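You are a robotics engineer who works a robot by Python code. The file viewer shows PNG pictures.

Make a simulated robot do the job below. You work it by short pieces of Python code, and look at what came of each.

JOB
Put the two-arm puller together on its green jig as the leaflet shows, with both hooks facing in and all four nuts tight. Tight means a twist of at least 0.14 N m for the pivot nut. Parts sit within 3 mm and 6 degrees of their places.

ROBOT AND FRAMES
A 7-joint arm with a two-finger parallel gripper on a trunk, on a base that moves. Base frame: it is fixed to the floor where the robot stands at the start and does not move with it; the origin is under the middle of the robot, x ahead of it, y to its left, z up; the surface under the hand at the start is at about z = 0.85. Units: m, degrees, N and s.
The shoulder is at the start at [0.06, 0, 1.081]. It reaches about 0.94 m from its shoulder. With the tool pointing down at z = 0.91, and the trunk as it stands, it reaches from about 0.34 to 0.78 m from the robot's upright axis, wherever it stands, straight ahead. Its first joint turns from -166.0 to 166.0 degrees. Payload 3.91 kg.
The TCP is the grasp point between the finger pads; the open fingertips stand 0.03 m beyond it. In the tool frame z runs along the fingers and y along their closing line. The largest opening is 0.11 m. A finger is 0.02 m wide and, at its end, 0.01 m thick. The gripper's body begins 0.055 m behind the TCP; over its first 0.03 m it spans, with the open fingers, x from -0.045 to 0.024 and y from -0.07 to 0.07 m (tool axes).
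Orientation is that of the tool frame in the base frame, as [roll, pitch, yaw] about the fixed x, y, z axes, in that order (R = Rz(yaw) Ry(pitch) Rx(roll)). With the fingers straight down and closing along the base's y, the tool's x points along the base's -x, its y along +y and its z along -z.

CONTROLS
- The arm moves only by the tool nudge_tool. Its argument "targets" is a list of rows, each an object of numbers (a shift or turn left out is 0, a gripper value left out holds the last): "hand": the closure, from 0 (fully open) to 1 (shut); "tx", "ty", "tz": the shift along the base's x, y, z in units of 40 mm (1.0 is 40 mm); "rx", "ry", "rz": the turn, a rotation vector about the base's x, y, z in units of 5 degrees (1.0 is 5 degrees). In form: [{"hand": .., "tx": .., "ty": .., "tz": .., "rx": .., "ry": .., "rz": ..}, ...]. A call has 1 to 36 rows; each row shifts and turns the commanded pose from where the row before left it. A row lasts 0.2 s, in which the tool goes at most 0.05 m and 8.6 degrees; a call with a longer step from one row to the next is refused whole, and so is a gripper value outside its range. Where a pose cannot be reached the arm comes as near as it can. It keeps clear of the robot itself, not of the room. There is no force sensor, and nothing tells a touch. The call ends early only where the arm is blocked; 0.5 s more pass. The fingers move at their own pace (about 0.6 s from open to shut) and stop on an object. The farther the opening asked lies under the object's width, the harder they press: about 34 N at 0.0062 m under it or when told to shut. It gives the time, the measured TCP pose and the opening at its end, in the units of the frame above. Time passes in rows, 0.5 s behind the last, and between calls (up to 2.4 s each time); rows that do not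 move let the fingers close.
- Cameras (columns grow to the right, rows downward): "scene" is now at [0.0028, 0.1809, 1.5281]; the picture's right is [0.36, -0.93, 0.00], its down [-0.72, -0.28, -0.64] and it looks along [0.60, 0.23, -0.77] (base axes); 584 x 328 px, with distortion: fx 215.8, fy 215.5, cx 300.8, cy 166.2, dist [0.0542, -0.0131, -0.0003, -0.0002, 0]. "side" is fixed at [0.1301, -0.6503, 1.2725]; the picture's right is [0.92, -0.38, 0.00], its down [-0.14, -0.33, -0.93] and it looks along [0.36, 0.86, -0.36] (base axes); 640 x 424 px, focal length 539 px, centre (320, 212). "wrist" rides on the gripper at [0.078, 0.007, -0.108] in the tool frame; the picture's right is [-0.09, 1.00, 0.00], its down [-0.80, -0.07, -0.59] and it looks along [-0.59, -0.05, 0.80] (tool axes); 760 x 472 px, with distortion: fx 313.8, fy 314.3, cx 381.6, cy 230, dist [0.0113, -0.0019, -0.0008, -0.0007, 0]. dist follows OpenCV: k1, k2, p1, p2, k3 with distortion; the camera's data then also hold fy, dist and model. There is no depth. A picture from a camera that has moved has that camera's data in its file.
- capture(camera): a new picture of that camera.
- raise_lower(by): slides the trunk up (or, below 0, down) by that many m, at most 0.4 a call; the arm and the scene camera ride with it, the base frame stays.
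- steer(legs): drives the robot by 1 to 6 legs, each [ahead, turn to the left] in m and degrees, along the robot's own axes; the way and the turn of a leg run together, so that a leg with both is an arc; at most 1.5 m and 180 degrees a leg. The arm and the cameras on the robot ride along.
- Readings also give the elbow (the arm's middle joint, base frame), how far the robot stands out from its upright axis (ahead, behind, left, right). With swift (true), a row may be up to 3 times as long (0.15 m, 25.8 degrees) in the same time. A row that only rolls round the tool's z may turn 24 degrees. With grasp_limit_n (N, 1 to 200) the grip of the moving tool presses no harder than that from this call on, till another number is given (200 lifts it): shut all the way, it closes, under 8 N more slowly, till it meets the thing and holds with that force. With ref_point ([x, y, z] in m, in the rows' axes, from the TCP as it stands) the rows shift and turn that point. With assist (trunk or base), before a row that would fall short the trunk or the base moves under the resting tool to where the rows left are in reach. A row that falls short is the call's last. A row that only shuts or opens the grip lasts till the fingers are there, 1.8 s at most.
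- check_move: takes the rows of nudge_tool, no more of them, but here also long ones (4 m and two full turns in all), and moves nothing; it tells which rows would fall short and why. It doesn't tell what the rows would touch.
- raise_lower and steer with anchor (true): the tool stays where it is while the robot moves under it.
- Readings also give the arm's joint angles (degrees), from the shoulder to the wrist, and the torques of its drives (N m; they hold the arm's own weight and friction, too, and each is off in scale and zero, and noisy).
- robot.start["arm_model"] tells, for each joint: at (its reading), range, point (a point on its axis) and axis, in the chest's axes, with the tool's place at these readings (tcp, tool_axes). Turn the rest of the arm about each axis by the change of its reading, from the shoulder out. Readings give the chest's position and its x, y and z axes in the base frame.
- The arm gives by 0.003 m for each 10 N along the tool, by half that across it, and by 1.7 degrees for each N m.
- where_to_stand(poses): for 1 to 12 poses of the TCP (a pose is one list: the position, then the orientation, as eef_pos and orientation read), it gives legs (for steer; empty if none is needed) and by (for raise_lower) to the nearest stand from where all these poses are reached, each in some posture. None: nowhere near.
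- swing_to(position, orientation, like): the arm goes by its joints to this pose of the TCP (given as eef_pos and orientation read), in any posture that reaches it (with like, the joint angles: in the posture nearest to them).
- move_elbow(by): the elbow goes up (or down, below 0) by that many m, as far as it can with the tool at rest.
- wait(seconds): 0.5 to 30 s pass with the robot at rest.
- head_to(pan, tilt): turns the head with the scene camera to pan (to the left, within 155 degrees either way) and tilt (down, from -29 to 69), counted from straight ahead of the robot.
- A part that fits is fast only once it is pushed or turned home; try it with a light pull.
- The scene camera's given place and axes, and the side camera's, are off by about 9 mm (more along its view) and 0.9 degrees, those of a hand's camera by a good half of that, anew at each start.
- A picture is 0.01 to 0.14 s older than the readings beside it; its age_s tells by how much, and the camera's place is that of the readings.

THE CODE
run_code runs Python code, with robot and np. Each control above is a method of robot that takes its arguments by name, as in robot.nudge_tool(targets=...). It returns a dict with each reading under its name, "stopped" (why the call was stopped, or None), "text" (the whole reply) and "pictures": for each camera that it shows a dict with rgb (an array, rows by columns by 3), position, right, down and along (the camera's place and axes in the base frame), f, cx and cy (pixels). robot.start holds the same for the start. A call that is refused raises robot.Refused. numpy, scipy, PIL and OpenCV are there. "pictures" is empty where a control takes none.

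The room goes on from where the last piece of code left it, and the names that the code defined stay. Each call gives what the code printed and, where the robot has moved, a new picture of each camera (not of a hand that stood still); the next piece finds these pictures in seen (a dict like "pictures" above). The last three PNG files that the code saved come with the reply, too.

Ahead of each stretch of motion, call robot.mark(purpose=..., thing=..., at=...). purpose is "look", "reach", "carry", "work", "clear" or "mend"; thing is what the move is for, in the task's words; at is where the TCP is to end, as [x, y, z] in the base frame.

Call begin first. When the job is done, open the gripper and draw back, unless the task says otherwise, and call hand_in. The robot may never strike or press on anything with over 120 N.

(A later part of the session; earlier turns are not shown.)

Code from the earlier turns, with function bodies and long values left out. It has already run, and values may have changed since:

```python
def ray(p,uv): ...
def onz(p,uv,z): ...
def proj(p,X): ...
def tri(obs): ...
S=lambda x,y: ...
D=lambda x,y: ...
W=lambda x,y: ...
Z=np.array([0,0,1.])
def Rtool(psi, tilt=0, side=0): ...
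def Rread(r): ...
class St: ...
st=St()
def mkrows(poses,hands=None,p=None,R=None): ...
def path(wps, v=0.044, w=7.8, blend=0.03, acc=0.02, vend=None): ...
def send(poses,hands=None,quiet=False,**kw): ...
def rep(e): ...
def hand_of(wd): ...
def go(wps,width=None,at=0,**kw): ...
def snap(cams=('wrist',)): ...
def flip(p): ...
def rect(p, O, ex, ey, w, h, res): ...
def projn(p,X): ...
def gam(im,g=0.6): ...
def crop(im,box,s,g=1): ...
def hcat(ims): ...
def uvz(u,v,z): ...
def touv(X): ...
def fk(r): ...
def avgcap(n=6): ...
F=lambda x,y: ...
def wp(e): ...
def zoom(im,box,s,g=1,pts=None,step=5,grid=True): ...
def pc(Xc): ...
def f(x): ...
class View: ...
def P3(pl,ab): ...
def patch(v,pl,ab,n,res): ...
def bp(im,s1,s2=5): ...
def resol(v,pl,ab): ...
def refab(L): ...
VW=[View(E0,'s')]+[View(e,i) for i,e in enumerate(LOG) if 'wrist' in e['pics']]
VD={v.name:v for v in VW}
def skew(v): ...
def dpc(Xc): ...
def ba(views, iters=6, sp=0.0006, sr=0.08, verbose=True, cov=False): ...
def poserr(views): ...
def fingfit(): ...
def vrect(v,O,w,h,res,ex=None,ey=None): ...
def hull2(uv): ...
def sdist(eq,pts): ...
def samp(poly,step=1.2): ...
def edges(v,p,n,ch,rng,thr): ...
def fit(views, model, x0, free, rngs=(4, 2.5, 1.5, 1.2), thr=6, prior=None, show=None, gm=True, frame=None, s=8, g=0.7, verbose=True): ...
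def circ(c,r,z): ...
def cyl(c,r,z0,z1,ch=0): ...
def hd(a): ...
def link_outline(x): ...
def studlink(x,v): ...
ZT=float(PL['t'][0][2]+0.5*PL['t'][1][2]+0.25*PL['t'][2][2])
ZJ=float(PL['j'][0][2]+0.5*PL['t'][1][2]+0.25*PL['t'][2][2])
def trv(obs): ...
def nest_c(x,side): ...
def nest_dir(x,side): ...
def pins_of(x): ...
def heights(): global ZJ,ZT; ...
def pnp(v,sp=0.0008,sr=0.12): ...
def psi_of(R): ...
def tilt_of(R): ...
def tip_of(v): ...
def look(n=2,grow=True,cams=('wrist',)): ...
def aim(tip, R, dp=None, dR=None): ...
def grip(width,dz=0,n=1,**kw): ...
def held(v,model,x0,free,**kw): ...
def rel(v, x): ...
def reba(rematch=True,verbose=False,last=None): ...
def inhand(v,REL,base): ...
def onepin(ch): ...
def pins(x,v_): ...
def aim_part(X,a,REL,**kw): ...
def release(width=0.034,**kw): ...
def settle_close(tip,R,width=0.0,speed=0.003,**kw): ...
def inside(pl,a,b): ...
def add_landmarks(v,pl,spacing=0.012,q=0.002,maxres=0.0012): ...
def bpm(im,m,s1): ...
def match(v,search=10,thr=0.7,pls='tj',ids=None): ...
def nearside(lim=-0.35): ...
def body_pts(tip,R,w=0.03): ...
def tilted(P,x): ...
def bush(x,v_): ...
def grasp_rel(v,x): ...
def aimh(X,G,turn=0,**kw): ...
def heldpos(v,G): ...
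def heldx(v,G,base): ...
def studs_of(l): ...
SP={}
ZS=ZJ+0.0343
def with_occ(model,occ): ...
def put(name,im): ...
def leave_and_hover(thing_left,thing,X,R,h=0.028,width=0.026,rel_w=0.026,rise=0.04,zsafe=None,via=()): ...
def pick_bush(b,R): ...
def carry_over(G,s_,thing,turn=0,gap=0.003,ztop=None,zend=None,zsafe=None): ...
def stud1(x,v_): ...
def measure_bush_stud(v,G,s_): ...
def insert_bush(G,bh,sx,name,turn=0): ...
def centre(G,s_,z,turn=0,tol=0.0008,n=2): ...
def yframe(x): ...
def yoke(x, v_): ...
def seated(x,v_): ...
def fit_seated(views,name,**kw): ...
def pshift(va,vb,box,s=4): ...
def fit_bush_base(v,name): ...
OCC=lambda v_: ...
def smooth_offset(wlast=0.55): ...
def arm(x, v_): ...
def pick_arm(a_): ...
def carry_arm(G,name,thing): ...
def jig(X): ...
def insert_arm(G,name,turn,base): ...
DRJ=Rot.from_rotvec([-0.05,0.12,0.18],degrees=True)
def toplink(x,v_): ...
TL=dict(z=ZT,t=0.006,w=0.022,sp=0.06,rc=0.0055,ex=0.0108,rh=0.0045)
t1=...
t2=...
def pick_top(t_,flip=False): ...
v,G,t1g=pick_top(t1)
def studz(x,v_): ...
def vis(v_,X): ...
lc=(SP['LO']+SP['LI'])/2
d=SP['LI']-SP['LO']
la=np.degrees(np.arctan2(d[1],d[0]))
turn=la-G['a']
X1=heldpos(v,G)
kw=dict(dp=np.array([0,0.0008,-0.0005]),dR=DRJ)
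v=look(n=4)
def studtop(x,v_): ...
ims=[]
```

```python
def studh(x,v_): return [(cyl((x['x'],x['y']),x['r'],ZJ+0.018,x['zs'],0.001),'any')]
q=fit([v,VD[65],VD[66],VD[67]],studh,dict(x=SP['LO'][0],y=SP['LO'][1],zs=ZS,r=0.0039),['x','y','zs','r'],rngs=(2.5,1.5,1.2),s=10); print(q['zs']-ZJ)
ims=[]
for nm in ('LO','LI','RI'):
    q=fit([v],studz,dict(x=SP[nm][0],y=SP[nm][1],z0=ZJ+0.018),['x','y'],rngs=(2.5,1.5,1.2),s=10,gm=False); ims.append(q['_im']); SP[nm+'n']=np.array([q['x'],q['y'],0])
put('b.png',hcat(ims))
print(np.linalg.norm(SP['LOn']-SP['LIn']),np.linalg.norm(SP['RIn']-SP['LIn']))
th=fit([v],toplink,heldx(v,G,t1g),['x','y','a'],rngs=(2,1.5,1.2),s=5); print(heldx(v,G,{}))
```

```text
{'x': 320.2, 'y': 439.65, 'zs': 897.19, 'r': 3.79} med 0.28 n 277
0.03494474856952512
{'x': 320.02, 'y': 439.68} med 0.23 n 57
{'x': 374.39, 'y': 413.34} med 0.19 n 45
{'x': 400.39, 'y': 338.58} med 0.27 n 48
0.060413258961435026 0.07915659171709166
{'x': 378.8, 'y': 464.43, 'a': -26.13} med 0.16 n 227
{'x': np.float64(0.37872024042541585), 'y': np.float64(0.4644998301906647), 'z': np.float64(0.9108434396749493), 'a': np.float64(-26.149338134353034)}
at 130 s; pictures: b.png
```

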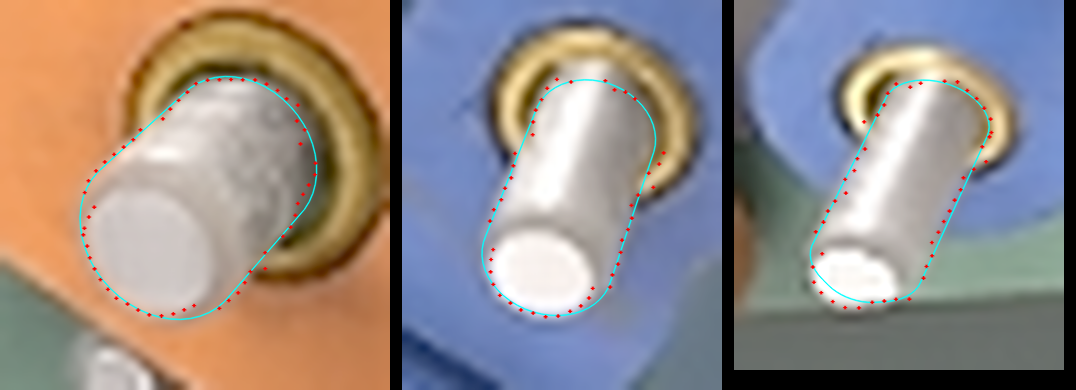

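```python
ZS=ZJ+0.0347
SP['LO']=np.array([0.32015,0.43965,0]); SP['LI']=np.array([0.3741,0.41328,0])
lc=(SP['LO']+SP['LI'])/2; d=SP['LI']-SP['LO']; la=np.degrees(np.arctan2(d[1],d[0])); turn=la-G['a']
st.dp=np.array([-0.0002,0.001,-0.001])
go([aimh(lc+0.908*Z,G,turn),aimh(lc+(ZS+0.002)*Z,G,turn)+(0.006,)],blend=0.008)
v=look(n=3); print((heldpos(v,G)-lc-ZS*Z)*1000,heldx(v,G,{})['a']-la)
put('a.png',zoom(v.u8,(330,95,430,260),7,0.6))
```

```text
#73 t=131.5 cmd [0.3475 0.4255 0.9309] d(mm) [ 0.9  0.1 -0.3] dR [-0.18  0.05 -0.  ] w 0.021 q [-37.2, 38.1, 25.4, 102.2, -22.1, 45.1, 100.0] tq [-0.19, -22.01, 2.6, -6.2, 0.14, 0.01, 0.08] chest [-0.0009, 0.0006, 1.0802]
view 73 (84, 0.17, array([0.04, 0.03, 0.03])) tip [347.4  426.69 899.48] psi -26.19 tilt [-0.35  0.08] off [-0.03  1.36 -1.26] [-0.12  0.04  0.01] vs read [0.2 0.5 0. ]
[0.068  0.3267 1.7369] -0.16560247640780545
at 132 s; pictures: scene, wrist, side, a.png
```

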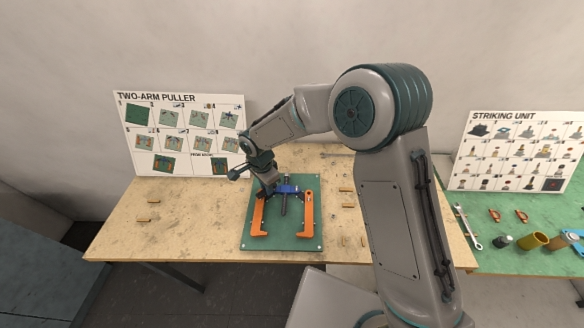

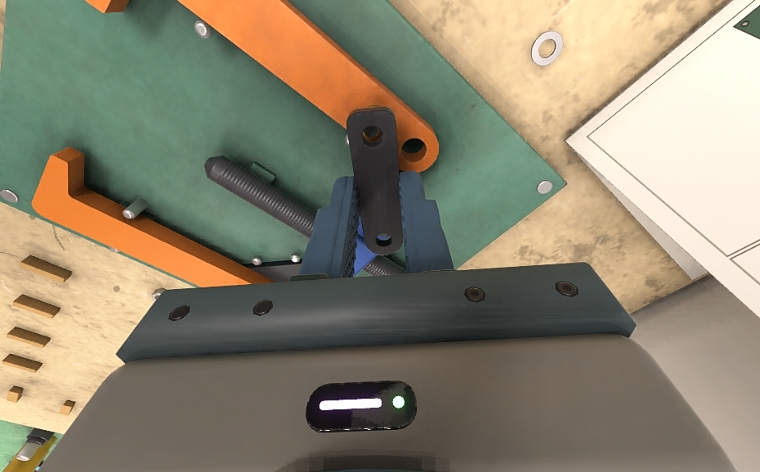

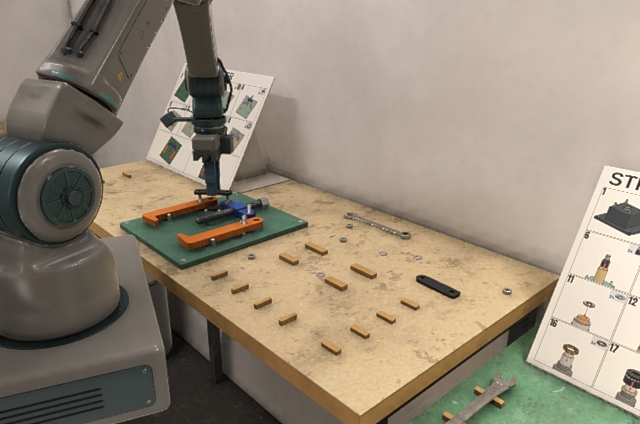

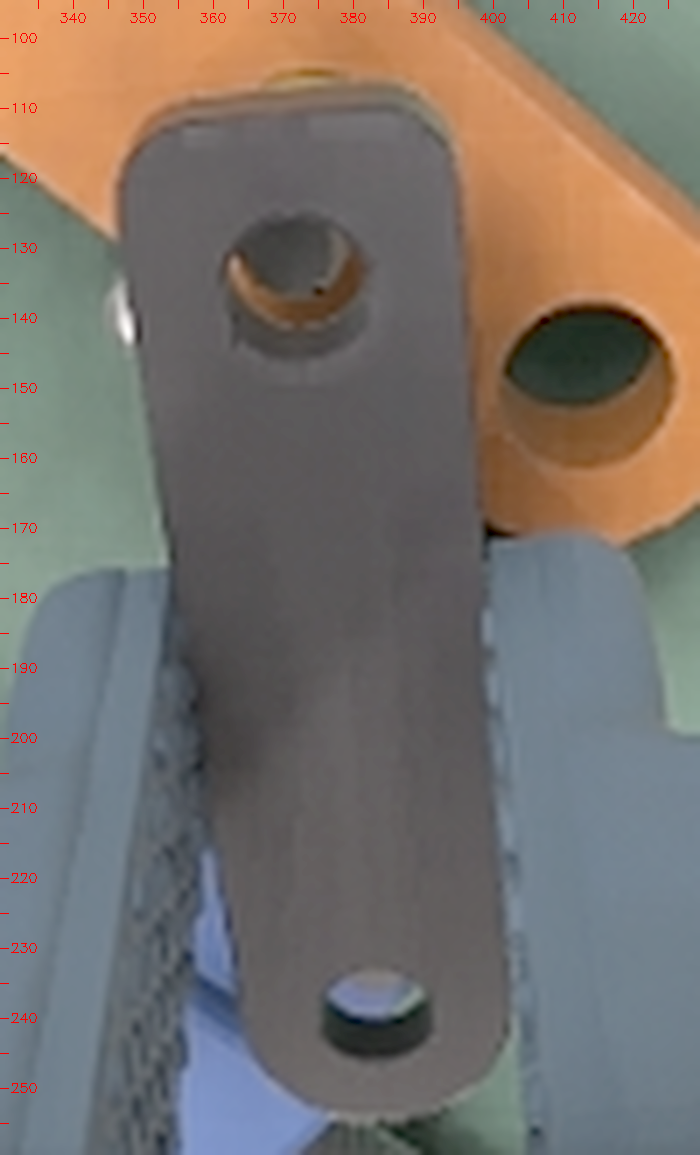

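```python
def insert_top(G,lc,turn,base):
    v1=st.v; smooth_offset(0.7)
    go([aimh(lc+(ZS+0.001)*Z,G,turn)+(0.0015,),aimh(lc+(ZS-0.004)*Z,G,turn)+(0.002,)]); v=look(n=2,grow=False); d=(heldpos(v,G)-lc-(ZS-0.004)*Z)*1000
    h=heldx(v,G,base); t_=fit([v],toplink,h,['x','y'],rngs=(2,1.5,1.2),s=5); slip=np.hypot(t_['x']-h['x'],t_['y']-h['y'])*1000; print('started',d,slip)
    if d[2]>1.3 or slip>0.4: print('NOT ON'); put('a.png',t_['_im']); return False
    smooth_offset()
    go([aimh(lc+(ZJ+0.018-0.0006)*Z,G,turn)+(0.005,)]); v=look(n=2,grow=False); v.contact=True; d=(heldpos(v,G)-lc-(ZJ+0.018)*Z)*1000; print('home',d)
    put('a.png',zoom(v.u8,(300,95,460,275),6,0.7))
    return d[2]<1.0
ok=insert_top(G,lc,turn,t1g)
```

```text
#74 t=132.6 cmd [0.3474 0.4254 0.9251] d(mm) [-0.4  0.5 -2.2] dR [-0.02 -0.22 -0.17] w 0.021 q [-37.8, 38.5, 24.8, 102.6, -22.7, 44.0, 100.7] tq [-0.91, -22.28, 2.65, -6.33, 0.05, -0.17, 0.1] chest [-0.0009, 0.0005, 1.0802]
view 74 (87, 0.15, array([0.03, 0.03, 0.03])) tip [347.15 427.07 893.63] psi -26.20 tilt [-0.21 -0.37] off [-0.43  1.83 -1.24] [-0.05 -0.23 -0.16] vs read [0.5 0.6 0.5]
{'x': 346.95, 'y': 427.15} med 0.23 n 176
started [-0.1756  0.7084 -0.1098] 0.02218613790926381
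#75 t=133.5 cmd [0.3476 0.4251 0.9118] d(mm) [-1.3  1.5 -0.1] dR [-0.09 -0.09  0.36] w 0.021 q [-38.0, 39.9, 24.5, 102.5, -23.1, 43.0, 100.3] tq [-0.4, -21.44, 2.1, -5.12, -0.03, -0.05, 0.13] chest [-0.0009, 0.0006, 1.0802]
view 75 (87, 0.15, array([0.03, 0.02, 0.03])) tip [346.75 426.94 881.14] psi -25.61 tilt [-0.4   0.08] off [-0.8   2.05 -0.43] [-0.18 -0.04  0.25] vs read [ 0.6 -0.2  0. ]
home [-0.5791  0.575   0.0938]
at 133 s; pictures: scene, wrist, side, a.png
```

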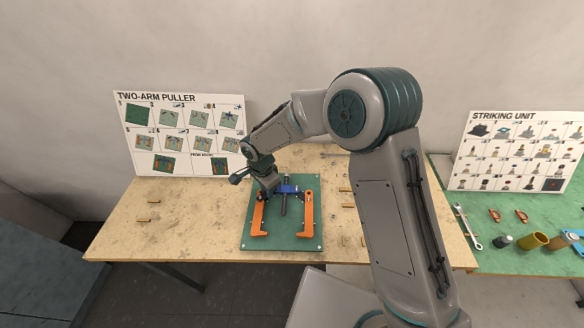

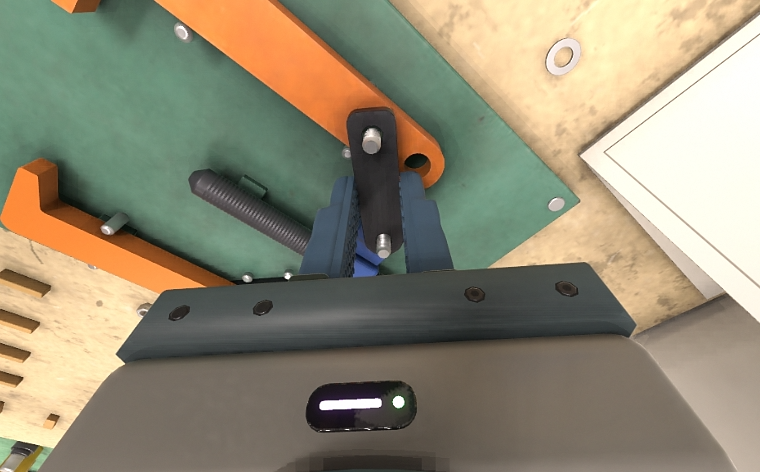

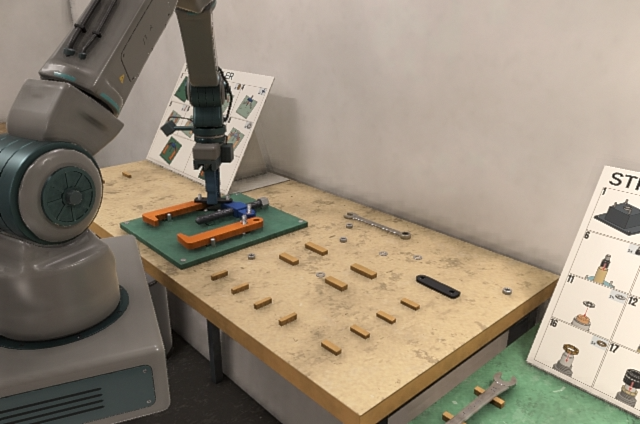

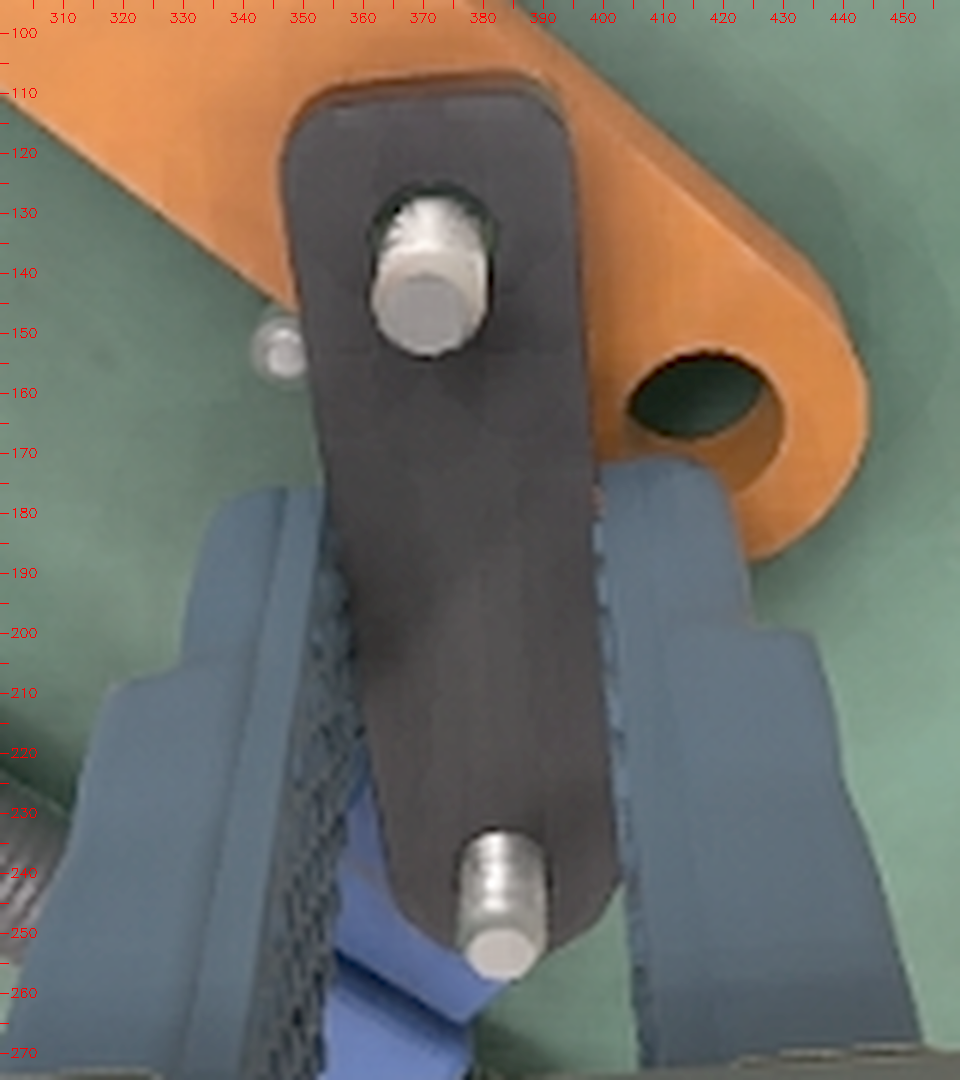

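```python
v=leave_and_hover("left top link on its studs","second top link",(t2['x'],t2['y'],ZT),Rtool(t2['a']-180),h=0.022,width=0.034,rel_w=0.033,rise=0.035,zsafe=0.915)
v,G,t2g=pick_top(dict(t2,a=t2['a']-360),flip=True); put('b.png',G['im'])
if v.w>0.018:
    SP['RI']=np.array([0.4002,0.3385,0])
    lc=(SP['RO']+SP['RI'])/2; d=SP['RO']-SP['RI']; la=np.degrees(np.arctan2(d[1],d[0])); turn=(la-G['a']+180)%360-180; print(lc,la,turn)
    robot.mark(purpose="carry",thing="top link, onto the right studs",at=list(aimh(lc+(ZJ+0.018)*Z,G,turn)[0]))
    X1=heldpos(v,G); X1[2]=0.905; kw=dict(dp=np.array([0,0.0008,-0.0008]),dR=DRJ)
    go([aimh(X1,G),aimh(lc+0.05*hd(la+90)+0.912*Z,G,turn,**kw)],blend=0.03)
    v=look(n=4); ims=[]
    for nm in ('RO','RI'):
        q=fit([v],studz,dict(x=SP[nm][0],y=SP[nm][1],z0=ZJ+0.018),['x','y'],rngs=(2.5,1.5,1.2),s=10,gm=False); ims.append(q['_im']); SP[nm+'n']=np.array([q['x'],q['y'],0])
    put('a.png',hcat(ims)); print(np.linalg.norm(SP['ROn']-SP['RIn']))
```

```text
#77 t=138.0 cmd [ 0.6078 -0.0287  0.9028] d(mm) [ 0.1  0.2 -1.2] dR [ 0.17 -0.15 -0.08] w 0.0333 q [11.3, 42.6, 11.7, 95.2, -11.2, 43.2, 79.2] tq [-0.42, -24.09, 1.27, -5.74, 0.09, -0.05, 0.14] chest [-0.0009, 0.0004, 1.0806]
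view 77 (82, 0.13, array([0.02, 0.02, 0.02])) tip [608.04 -26.98 871.35] psi -73.69 tilt [ 0.28 -0.1 ] off [ 0.2   1.55 -1.3 ] [ 0.1  -0.14 -0.06] vs read [ 0.3  0.2 -0.1]
{'x': 606.96, 'y': -26.76, 'a': -253.45} med 0.18 n 351
#78 t=139.5 cmd [ 0.6068 -0.0278  0.8826] d(mm) [ 0.8  1.1 -2.4] dR [ 0.03 -0.27 -0.01] w 0.021 q [10.5, 44.7, 10.8, 95.5, -11.7, 40.8, 79.6] tq [-0.83, -24.37, 0.95, -5.48, 0.06, -0.1, 0.17] chest [-0.0009, 0.0005, 1.0806]
view 78 (125, 0.08, array([0.01, 0.01, 0.02])) tip [607.73 -25.87 850.02] psi -73.44 tilt [-0.01 -0.12] off [ 0.85  1.98 -2.41] [ 0.09 -0.26 -0.05] vs read [0.4 0.7 0. ]
{'x': 608.04, 'y': -27.04, 'a': -253.48} med 0.16 n 222
[-1.212  -0.0296 -0.2206] -180.03752307988265
[0.3876 0.3114 0.    ] -114.9807009396519 138.5015507168725
#79 t=144.1 cmd [0.4324 0.2883 0.9428] d(mm) [ 0.9  2.  -1.7] dR [0.21 0.09 0.02] w 0.0212 q [-1.7, 38.9, 47.2, 110.9, -38.5, 47.2, 5.3] tq [-1.28, -19.18, 4.83, -5.52, 0.18, 0.01, 0.16] chest [-0.0009, 0.0003, 1.0806]
view 79 (192, 0.08, array([0.02, 0.02, 0.02])) tip [433.94 289.65 910.86] psi 64.78 tilt [0.29 0.03] off [ 1.56  1.16 -1.72] [ 0.15  0.06 -0.1 ] vs read [ 0.6 -0.7 -0.2]
{'x': 374.98, 'y': 283.69} med 0.22 n 50
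{'x': 400.24, 'y': 337.87} med 0.17 n 54
0.05977224973531249
at 144 s; pictures: scene, wrist, side, b.png, a.png
```

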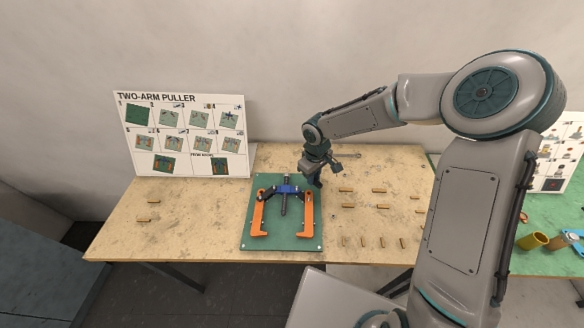

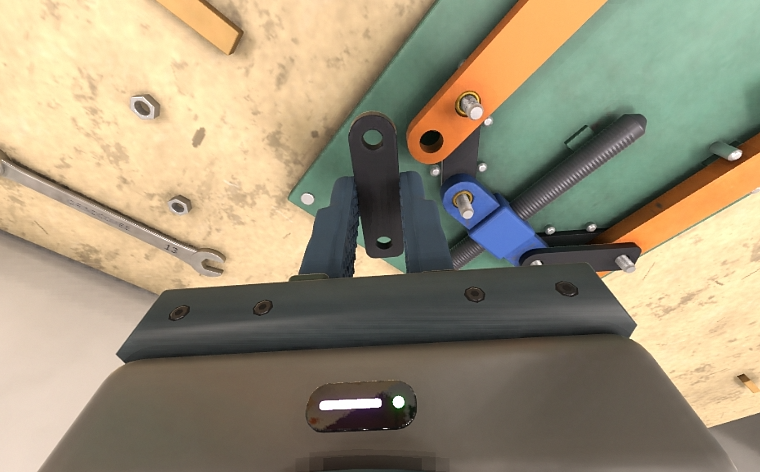

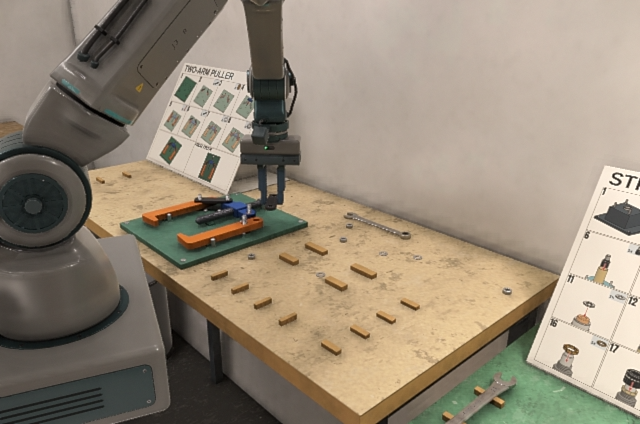

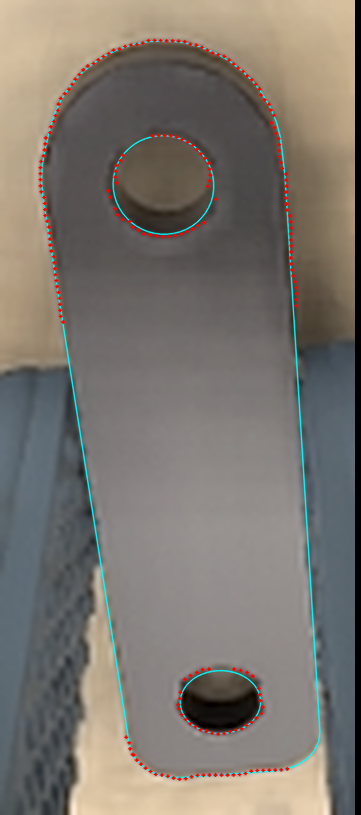

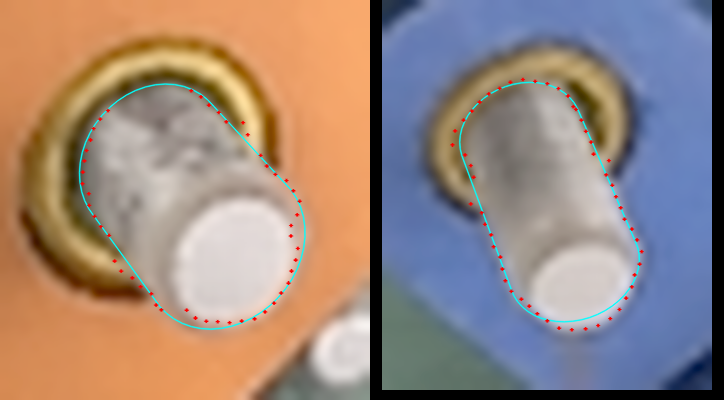

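```python
SP['RO']=np.array([0.37498,0.2838,0]); SP['RI']=np.array([0.4003,0.33815,0])
th=fit([v],toplink,heldx(v,G,t2g),['x','y','a'],rngs=(2,1.5,1.2),s=5); print(heldx(v,G,{}))
lc=(SP['RO']+SP['RI'])/2; d=SP['RO']-SP['RI']; la=np.degrees(np.arctan2(d[1],d[0])); turn=(la-G['a']+180)%360-180
st.dp=np.array([0.0009,0.0011,-0.0015])
go([aimh(lc+0.908*Z,G,turn),aimh(lc+(ZS+0.0022)*Z,G,turn)+(0.006,)],blend=0.008)
v=look(n=3); print((heldpos(v,G)-lc-ZS*Z)*1000,(heldx(v,G,{})['a']-la+180)%360-180)
if np.linalg.norm((heldpos(v,G)-lc)[:2])>0.0009:
    smooth_offset(0.75); v=centre(G,lc,ZS+0.0016,turn,tol=0.0009,n=1)
put('b.png',zoom(v.u8,(330,95,430,260),6,0.6))
ok=insert_top(G,lc,turn,t2g)
```

```text
{'x': 434.49, 'y': 290.79, 'a': -115.22} med 0.23 n 214
{'x': np.float64(0.43448746120500503), 'y': np.float64(0.29073644178902713), 'z': np.float64(0.9110867960377321), 'a': np.float64(-115.26257827364543)}
#80 t=146.0 cmd [0.3862 0.3087 0.9306] d(mm) [ 1.   1.5 -0.7] dR [ 0.02 -0.11  0.04] w 0.0212 q [-7.4, 37.3, 46.0, 115.6, -39.4, 43.7, 12.2] tq [-0.07, -19.22, 4.83, -4.94, 0.16, 0.01, 0.07] chest [-0.0009, 0.0004, 1.0807]
view 80 (181, 0.08, array([0.02, 0.02, 0.02])) tip [387.65 310.18 899.83] psi 65.20 tilt [-0.05 -0.17] off [ 1.31  1.46 -0.59] [ 0.01 -0.19  0.04] vs read [ 0.5 -0.1  0. ]
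[0.5399 0.2885 3.1065] 0.13890627788995857
#81 t=147.1 cmd [0.386  0.3086 0.9236] d(mm) [ 2.   1.5 -1.2] dR [0.09 0.09 0.18] w 0.0212 q [-7.4, 38.3, 45.6, 115.6, -39.6, 43.0, 12.1] tq [-0.57, -19.04, 4.42, -5.25, 0.05, -0.12, 0.14] chest [-0.0009, 0.0006, 1.0807]
view 81 (179, 0.07, array([0.02, 0.01, 0.02])) tip [387.67 309.73 892.09] psi 65.22 tilt [0.22 0.48] off [ 1.9   1.   -1.31] [0.14 0.21 0.2 ] vs read [ 0.6 -0.2  0. ]
{'x': 388.23, 'y': 310.87} med 0.3 n 182
started [ 0.571  -0.1628 -0.6347] 0.06026126162132822
#82 t=148.0 cmd [0.3857 0.3089 0.9107] d(mm) [ 0.1  0.7 -1.7] dR [ 0.05  0.12 -0.16] w 0.0212 q [-9.2, 39.0, 43.6, 116.1, -41.3, 41.2, 14.3] tq [0.02, -18.07, 3.8, -4.94, -0.07, -0.06, 0.08] chest [-0.0011, 0.0003, 1.0807]
view 82 (166, 0.08, array([0.02, 0.01, 0.02])) tip [386.79 309.94 880.34] psi 64.73 tilt [ 0.03 -0.18] off [ 0.99  1.05 -0.14] [ 0.08 -0.05 -0.12] vs read [ 0.8 -0.2  0.8]
home [-0.3114  0.0472  0.3227]
at 148 s; pictures: scene, wrist, side, b.png, a.png
```

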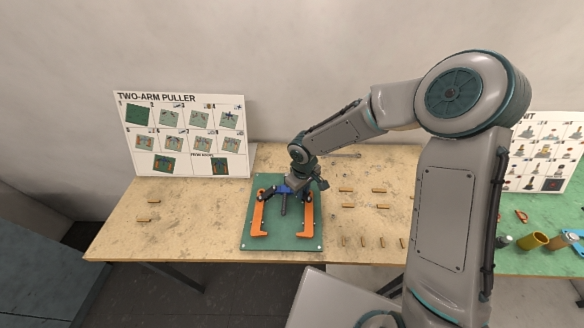

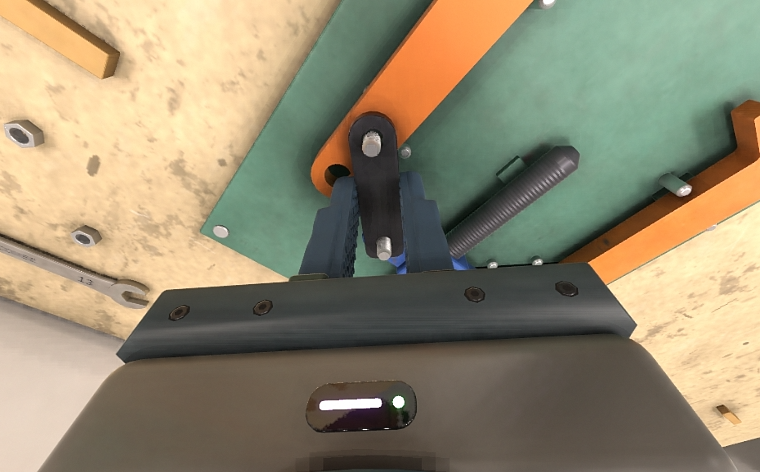

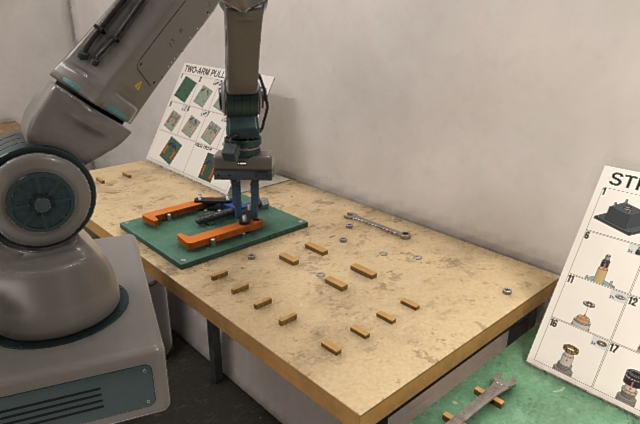

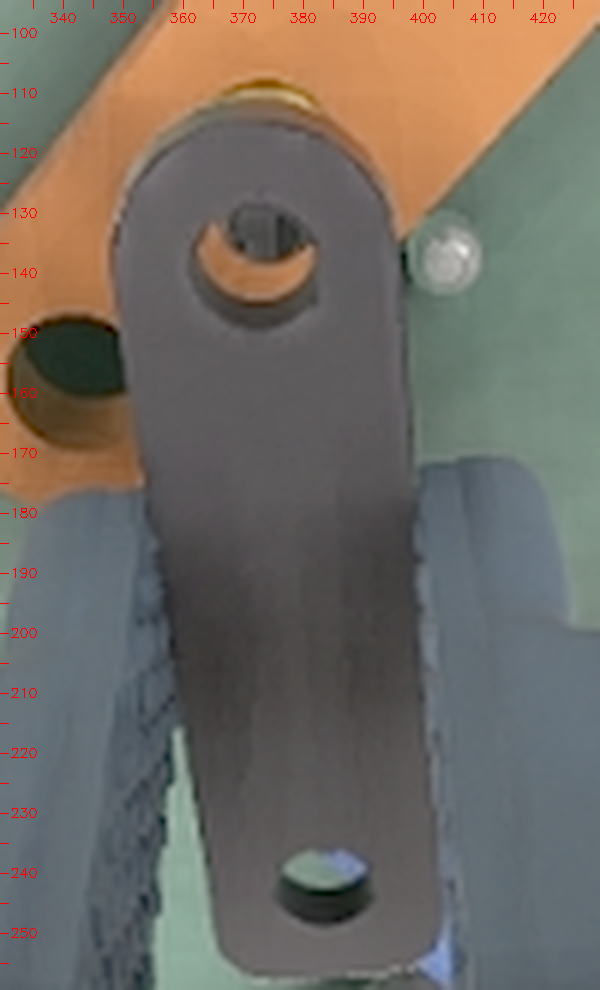

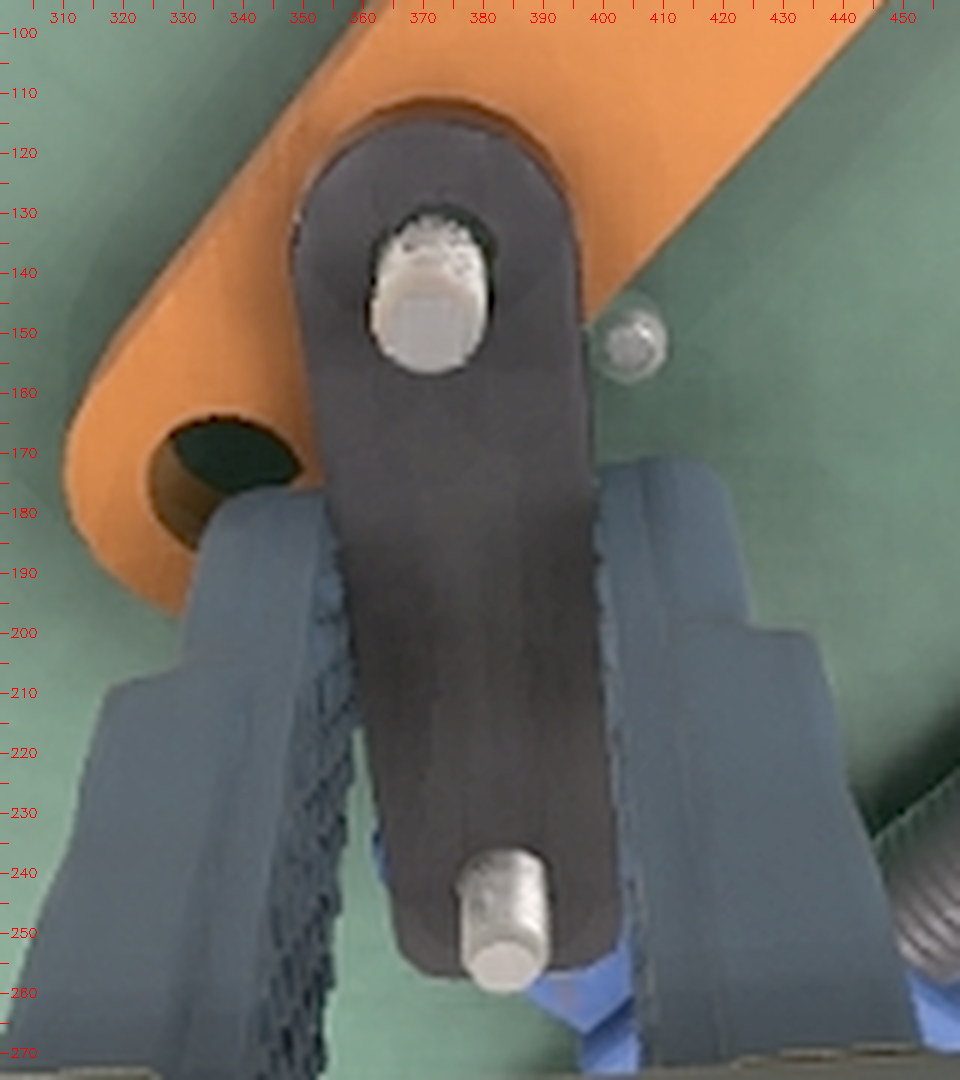

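```python
def washer(x,v_):
    c=(x['x'],x['y']); return [(tilted(circ(c,x['ri'],x['z']+x['t']),x),x.get('ci','any'),None,'thru'),(tilted(cyl(c,x['r'],x['z'],x['z']+x['t']),x),x.get('co','any'),x.get('keep'))]
W0=dict(z=ZT,t=0.0016,r=0.008,ri=0.0043)
def guess(vn,uv,z): X=VD[vn].onz(uv,z); return dict(x=X[0],y=X[1])
w1=fit([VD[18],VD[72],VD[75],VD[35]],washer,dict(W0,**guess(18,(583,63),ZT+0.0016)),['x','y','r','ri','t'],rngs=(2.5,1.5,1.2),s=8)
w2=fit([VD[57],VD[56],VD[68],VD[45]],washer,dict(W0,**guess(57,(571,241),ZT+0.0016)),['x','y','r','ri','t'],rngs=(2.5,1.5,1.2),s=8)
w3=fit([VD[27],VD[28],VD[4]],washer,dict(W0,**guess(27,(123,141),ZT+0.0016)),['x','y','r','ri'],rngs=(2.5,1.5,1.2),s=8)
w4=fit([VD[27],VD[33],VD[4]],washer,dict(W0,**guess(27,(57,187),ZT+0.0016)),['x','y','r','ri'],rngs=(2.5,1.5,1.2),s=8,gm=False)
put('a.png',np.vstack([np.pad(w1['_im'],((0,0),(0,max(0,w2['_im'].shape[1]-w1['_im'].shape[1])),(0,0))),np.pad(w2['_im'],((0,0),(0,max(0,w1['_im'].shape[1]-w2['_im'].shape[1])),(0,0)))]))
for w_ in (w1,w2,w3,w4): print(touv(np.array([w_['x'],w_['y'],0])))
c=np.array([w2['x'],w2['y'],ZT+0.008])
put('b.png',hcat([vrect(VD[56],c,0.14,0.14,0.0002),vrect(VD[45],c,0.14,0.14,0.0002)]))
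```

```text
{'x': 344.24, 'y': 533.18, 'r': 7.63, 'ri': 4.49, 't': 1.33} med 0.23 n 537
{'x': 450.38, 'y': 84.86, 'r': 7.8, 'ri': 4.38, 't': 1.54} med 0.25 n 363
{'x': 588.54, 'y': 116.65, 'r': 7.77, 'ri': 4.41} med 0.16 n 320
{'x': 638.67, 'y': 79.13, 'r': 8.02, 'ri': 4.29} med 0.15 n 254
[0.5045 0.3851 0.    ]
[ 0.4525 -0.0727  0.    ]
[ 0.5933 -0.0896  0.    ]
[ 0.6277 -0.1419  0.    ]
at 148 s; pictures: a.png, b.png
```

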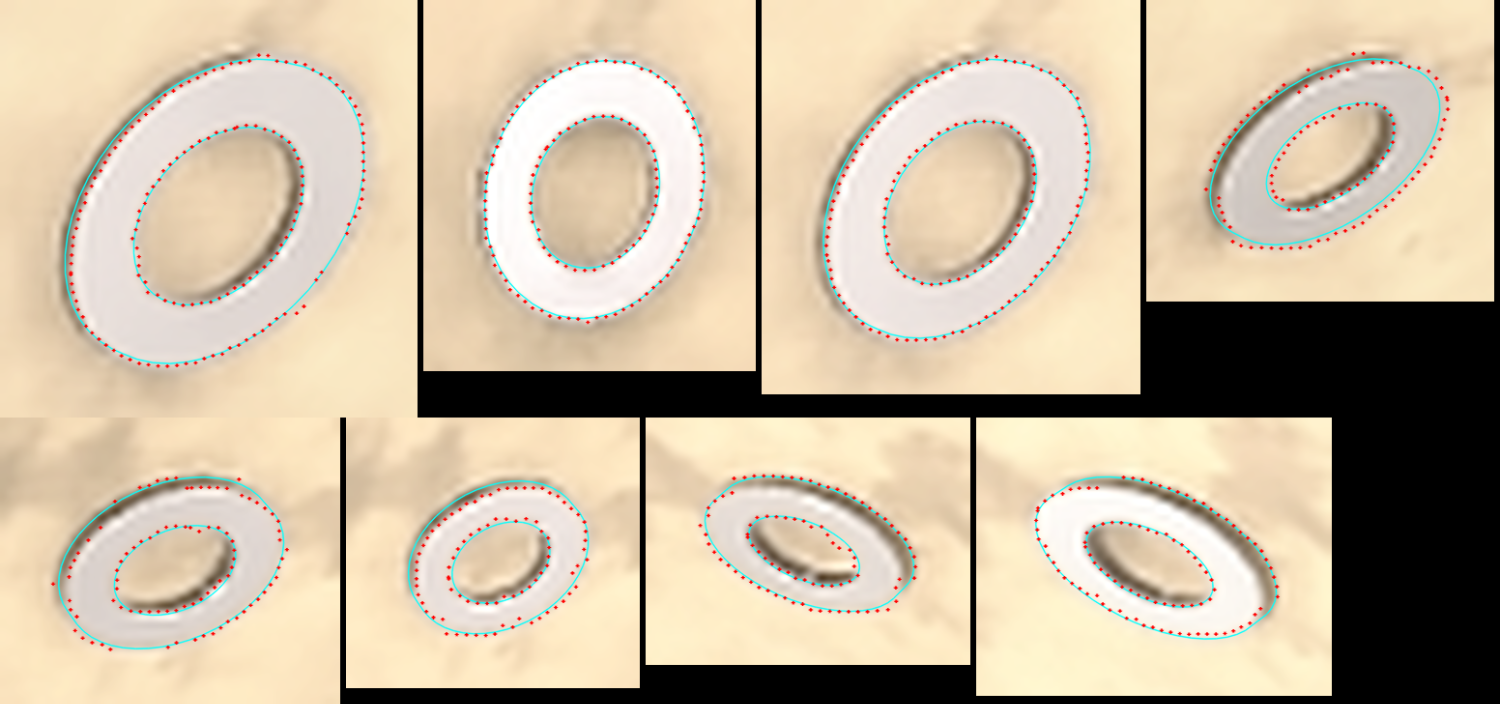

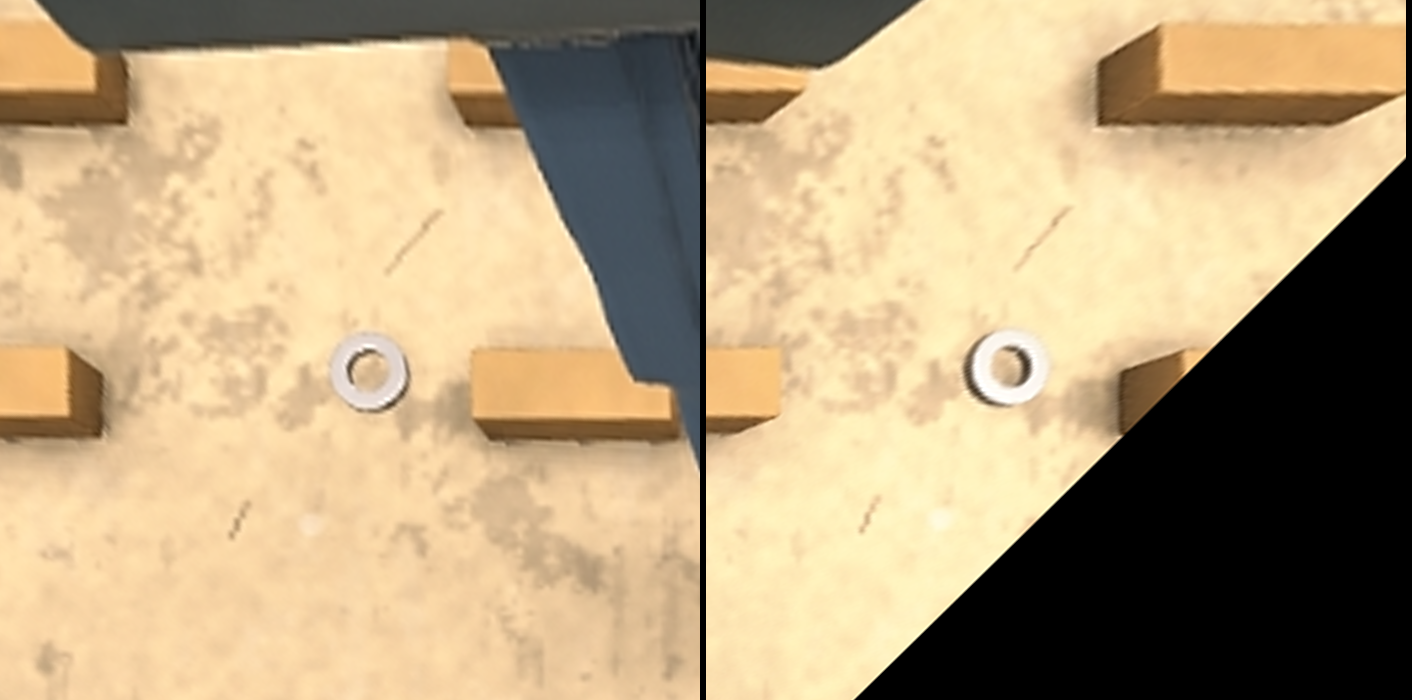

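```python
def washer(x,v_):
    c=(x['x'],x['y']); return [(tilted(circ(c,x['ri'],x['z']+x['t']),x),'any',None,'thru'),(tilted(circ(c,x['r'],x['z']+x['t']),x),'any',x.get('keep'))]
W0=dict(z=ZT,t=0.0016,r=0.0079,ri=0.0044)
Rg=Rtool(65)
v=leave_and_hover("right top link on its studs","washer between the blocks",(w2['x'],w2['y'],ZT),Rg,h=0.014,width=0.025,rel_w=0.033,rise=0.035,zsafe=0.905)
w2=fit([v],washer,dict(W0,x=w2['x'],y=w2['y']),['x','y','r','ri'],rngs=(3,2,1.5,1.2),s=12,gm=False,show='b.png')
smooth_offset(0.8)
go([aim(np.array([w2['x'],w2['y'],ZT-0.0008]),Rg)+(0.006,)]); v=look(n=2); v.contact=True; print('tip over bench',(tip_of(v)[2]-ZT)*1000)
put('a.png',zoom(v.u8,(310,140,450,240),8,0.8))
```

```text
#84 t=150.8 cmd [0.4494 0.0838 0.8946] d(mm) [ 2. -0. -1.] dR [0.02 0.3  0.27] w 0.025 q [23.6, 36.3, 42.8, 125.6, -44.5, 34.9, -13.1] tq [-0.88, -18.3, 3.58, -3.8, 0.03, -0.14, 0.16] chest [0.0008, -0.0002, 1.0823]
view 84 (153, 0.1, array([0.01, 0.01, 0.01])) tip [451.38  83.97 863.47] psi 65.30 tilt [-0.04  0.39] off [ 2.2   0.18 -0.89] [0.04 0.33 0.17] vs read [ 0.1  0.5 -0.5]
{'x': 450.42, 'y': 84.68, 'r': 7.82, 'ri': 4.46} med 0.09 n 112
#85 t=151.9 cmd [0.4487 0.0845 0.8803] d(mm) [ 2.5  1.5 -0.2] dR [ 0.18  0.16 -0.03] w 0.025 q [21.5, 37.3, 40.3, 126.2, -46.8, 32.4, -10.4] tq [-0.9, -16.61, 3.04, -3.74, -0.05, -0.23, 0.17] chest [0.0006, -0.0002, 1.0823]
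view 85 (158, 0.11, array([0.01, 0.01, 0.01])) tip [450.76  84.96 850.03] psi 64.76 tilt [ 0.1  -0.15] off [ 1.98  0.4  -0.1 ] [ 0.15  0.18 -0.06] vs read [-0.2 -0.4 -0.7]
tip over bench -0.18540088388740994
at 152 s; pictures: scene, wrist, side, b.png, a.png
```

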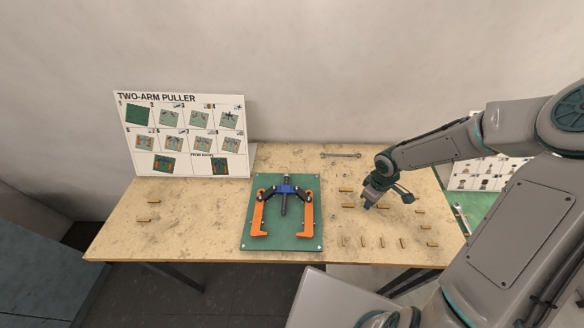

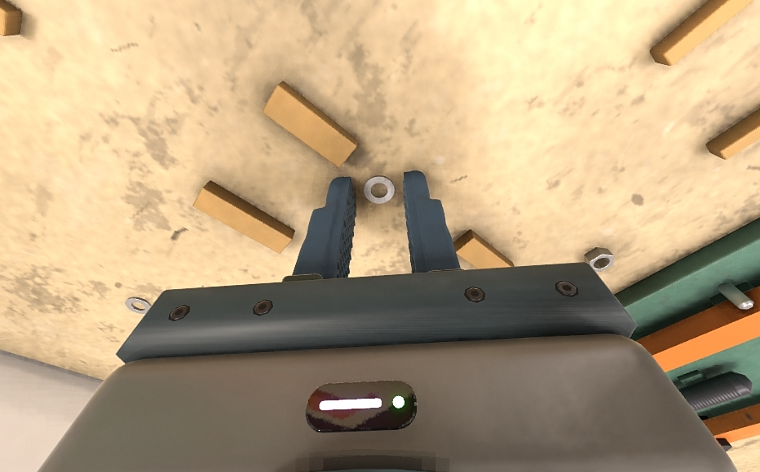

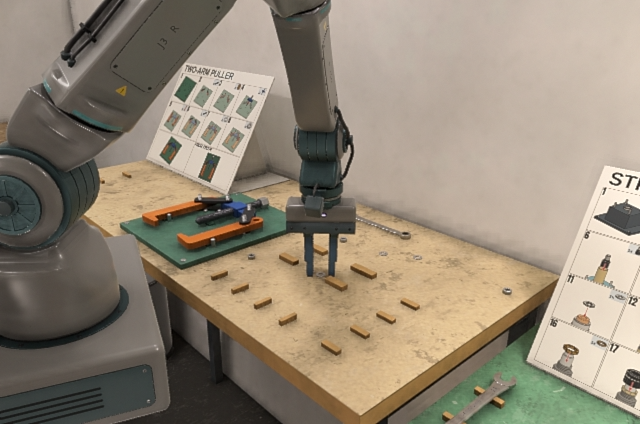

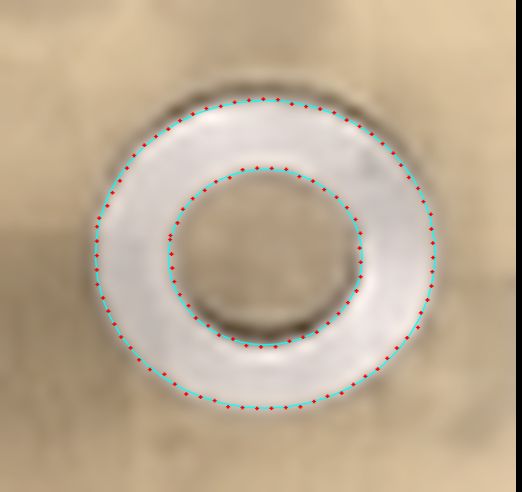

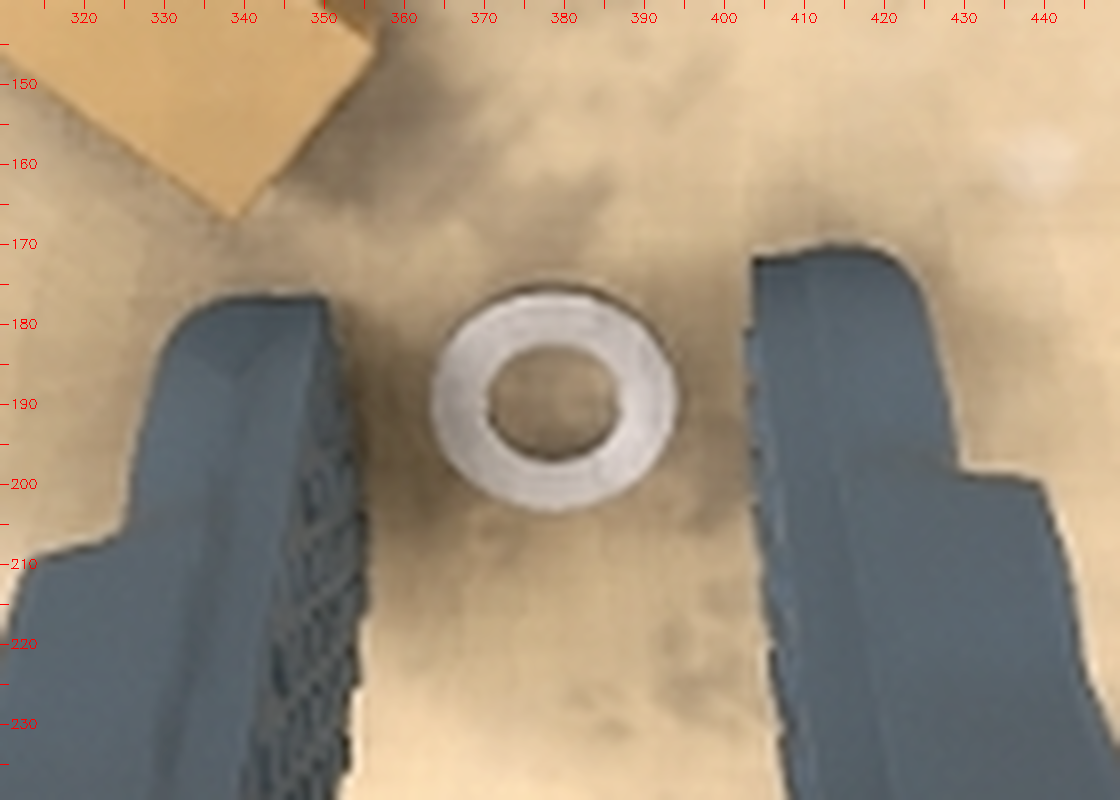

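```python
W0.update(r=0.00782,ri=0.00446)
grip(0.0,grasp_limit_n=15); v=look(n=3,grow=False); v.contact=True; vg=v
wh=fit([v],washer,dict(W0,x=w2['x'],y=w2['y']),['x','y'],rngs=(3,2,1.5,1.2),s=12,gm=False)
G=grasp_rel(v,wh); print(G['d']*1000)
st.dp=VD[84].p-VD[84].e['p']
robot.mark(purpose="carry",thing="washer, onto the right outer stud",at=list(aimh(SP['RO']+(ZJ+0.024)*Z,G)[0]))
if v.w>0.012:
    go([aimh(heldpos(v,G)+0.015*Z,G)+(0.008,)]); v=look(n=3,grow=False)
    wl=fit([v],washer,dict(heldx(v,G,W0),at=0.01,apsi=psi_of(v.R)),['x','y','at'],rngs=(3,2,1.5,1.2),s=12,gm=False); print(heldpos(v,G)*1000)
    put('a.png',hcat([zoom(vg.u8,(335,155,425,220),8,0.8),zoom(v.u8,(335,155,425,220),8,0.8)]))
```

```text
#86 t=153.1 cmd [0.4487 0.0845 0.8803] d(mm) [ 2.2  1.4 -0.3] dR [ 0.13  0.29 -0.03] w 0.0144 q [21.5, 37.4, 40.3, 126.1, -46.7, 32.5, -10.5] tq [-0.26, -16.76, 2.74, -3.33, -0.02, -0.07, 0.16] chest [0.0004, -0.0003, 1.0823]
view 86 (158, 0.11, array([0.01, 0.01, 0.01])) tip [450.41  84.94 849.99] psi 64.78 tilt [ 0.05 -0.04] off [ 1.7   0.41 -0.14] [ 0.1   0.29 -0.05] vs read [ 0.1 -0.3 -0.9]
{'x': 451.02, 'y': 86.14} med 0.17 n 113
[-1.3419 -0.0441 -0.2219]
#87 t=154.0 cmd [0.4482 0.0847 0.8961] d(mm) [-0.4  1.7 -0.8] dR [ 0.09  0.2  -0.03] w 0.0144 q [23.1, 35.5, 42.5, 126.2, -44.3, 34.1, -12.3] tq [-0.15, -17.17, 3.81, -4.32, 0.16, 0.06, 0.09] chest [0.0006, -0.0002, 1.0823]
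view 87 (183, 0.1, array([0.01, 0.01, 0.01])) tip [449.37  85.66 865.39] psi 64.74 tilt [ 0.04 -0.1 ] off [ 1.13  0.91 -0.49] [ 0.08  0.23 -0.09] vs read [ 0.2 -0.1 -0.7]
{'x': 449.98, 'y': 86.87, 'at': -6.61} med 0.27 n 108
[449.9816  86.8584 865.6173]
at 154 s; pictures: scene, wrist, side, a.png
```

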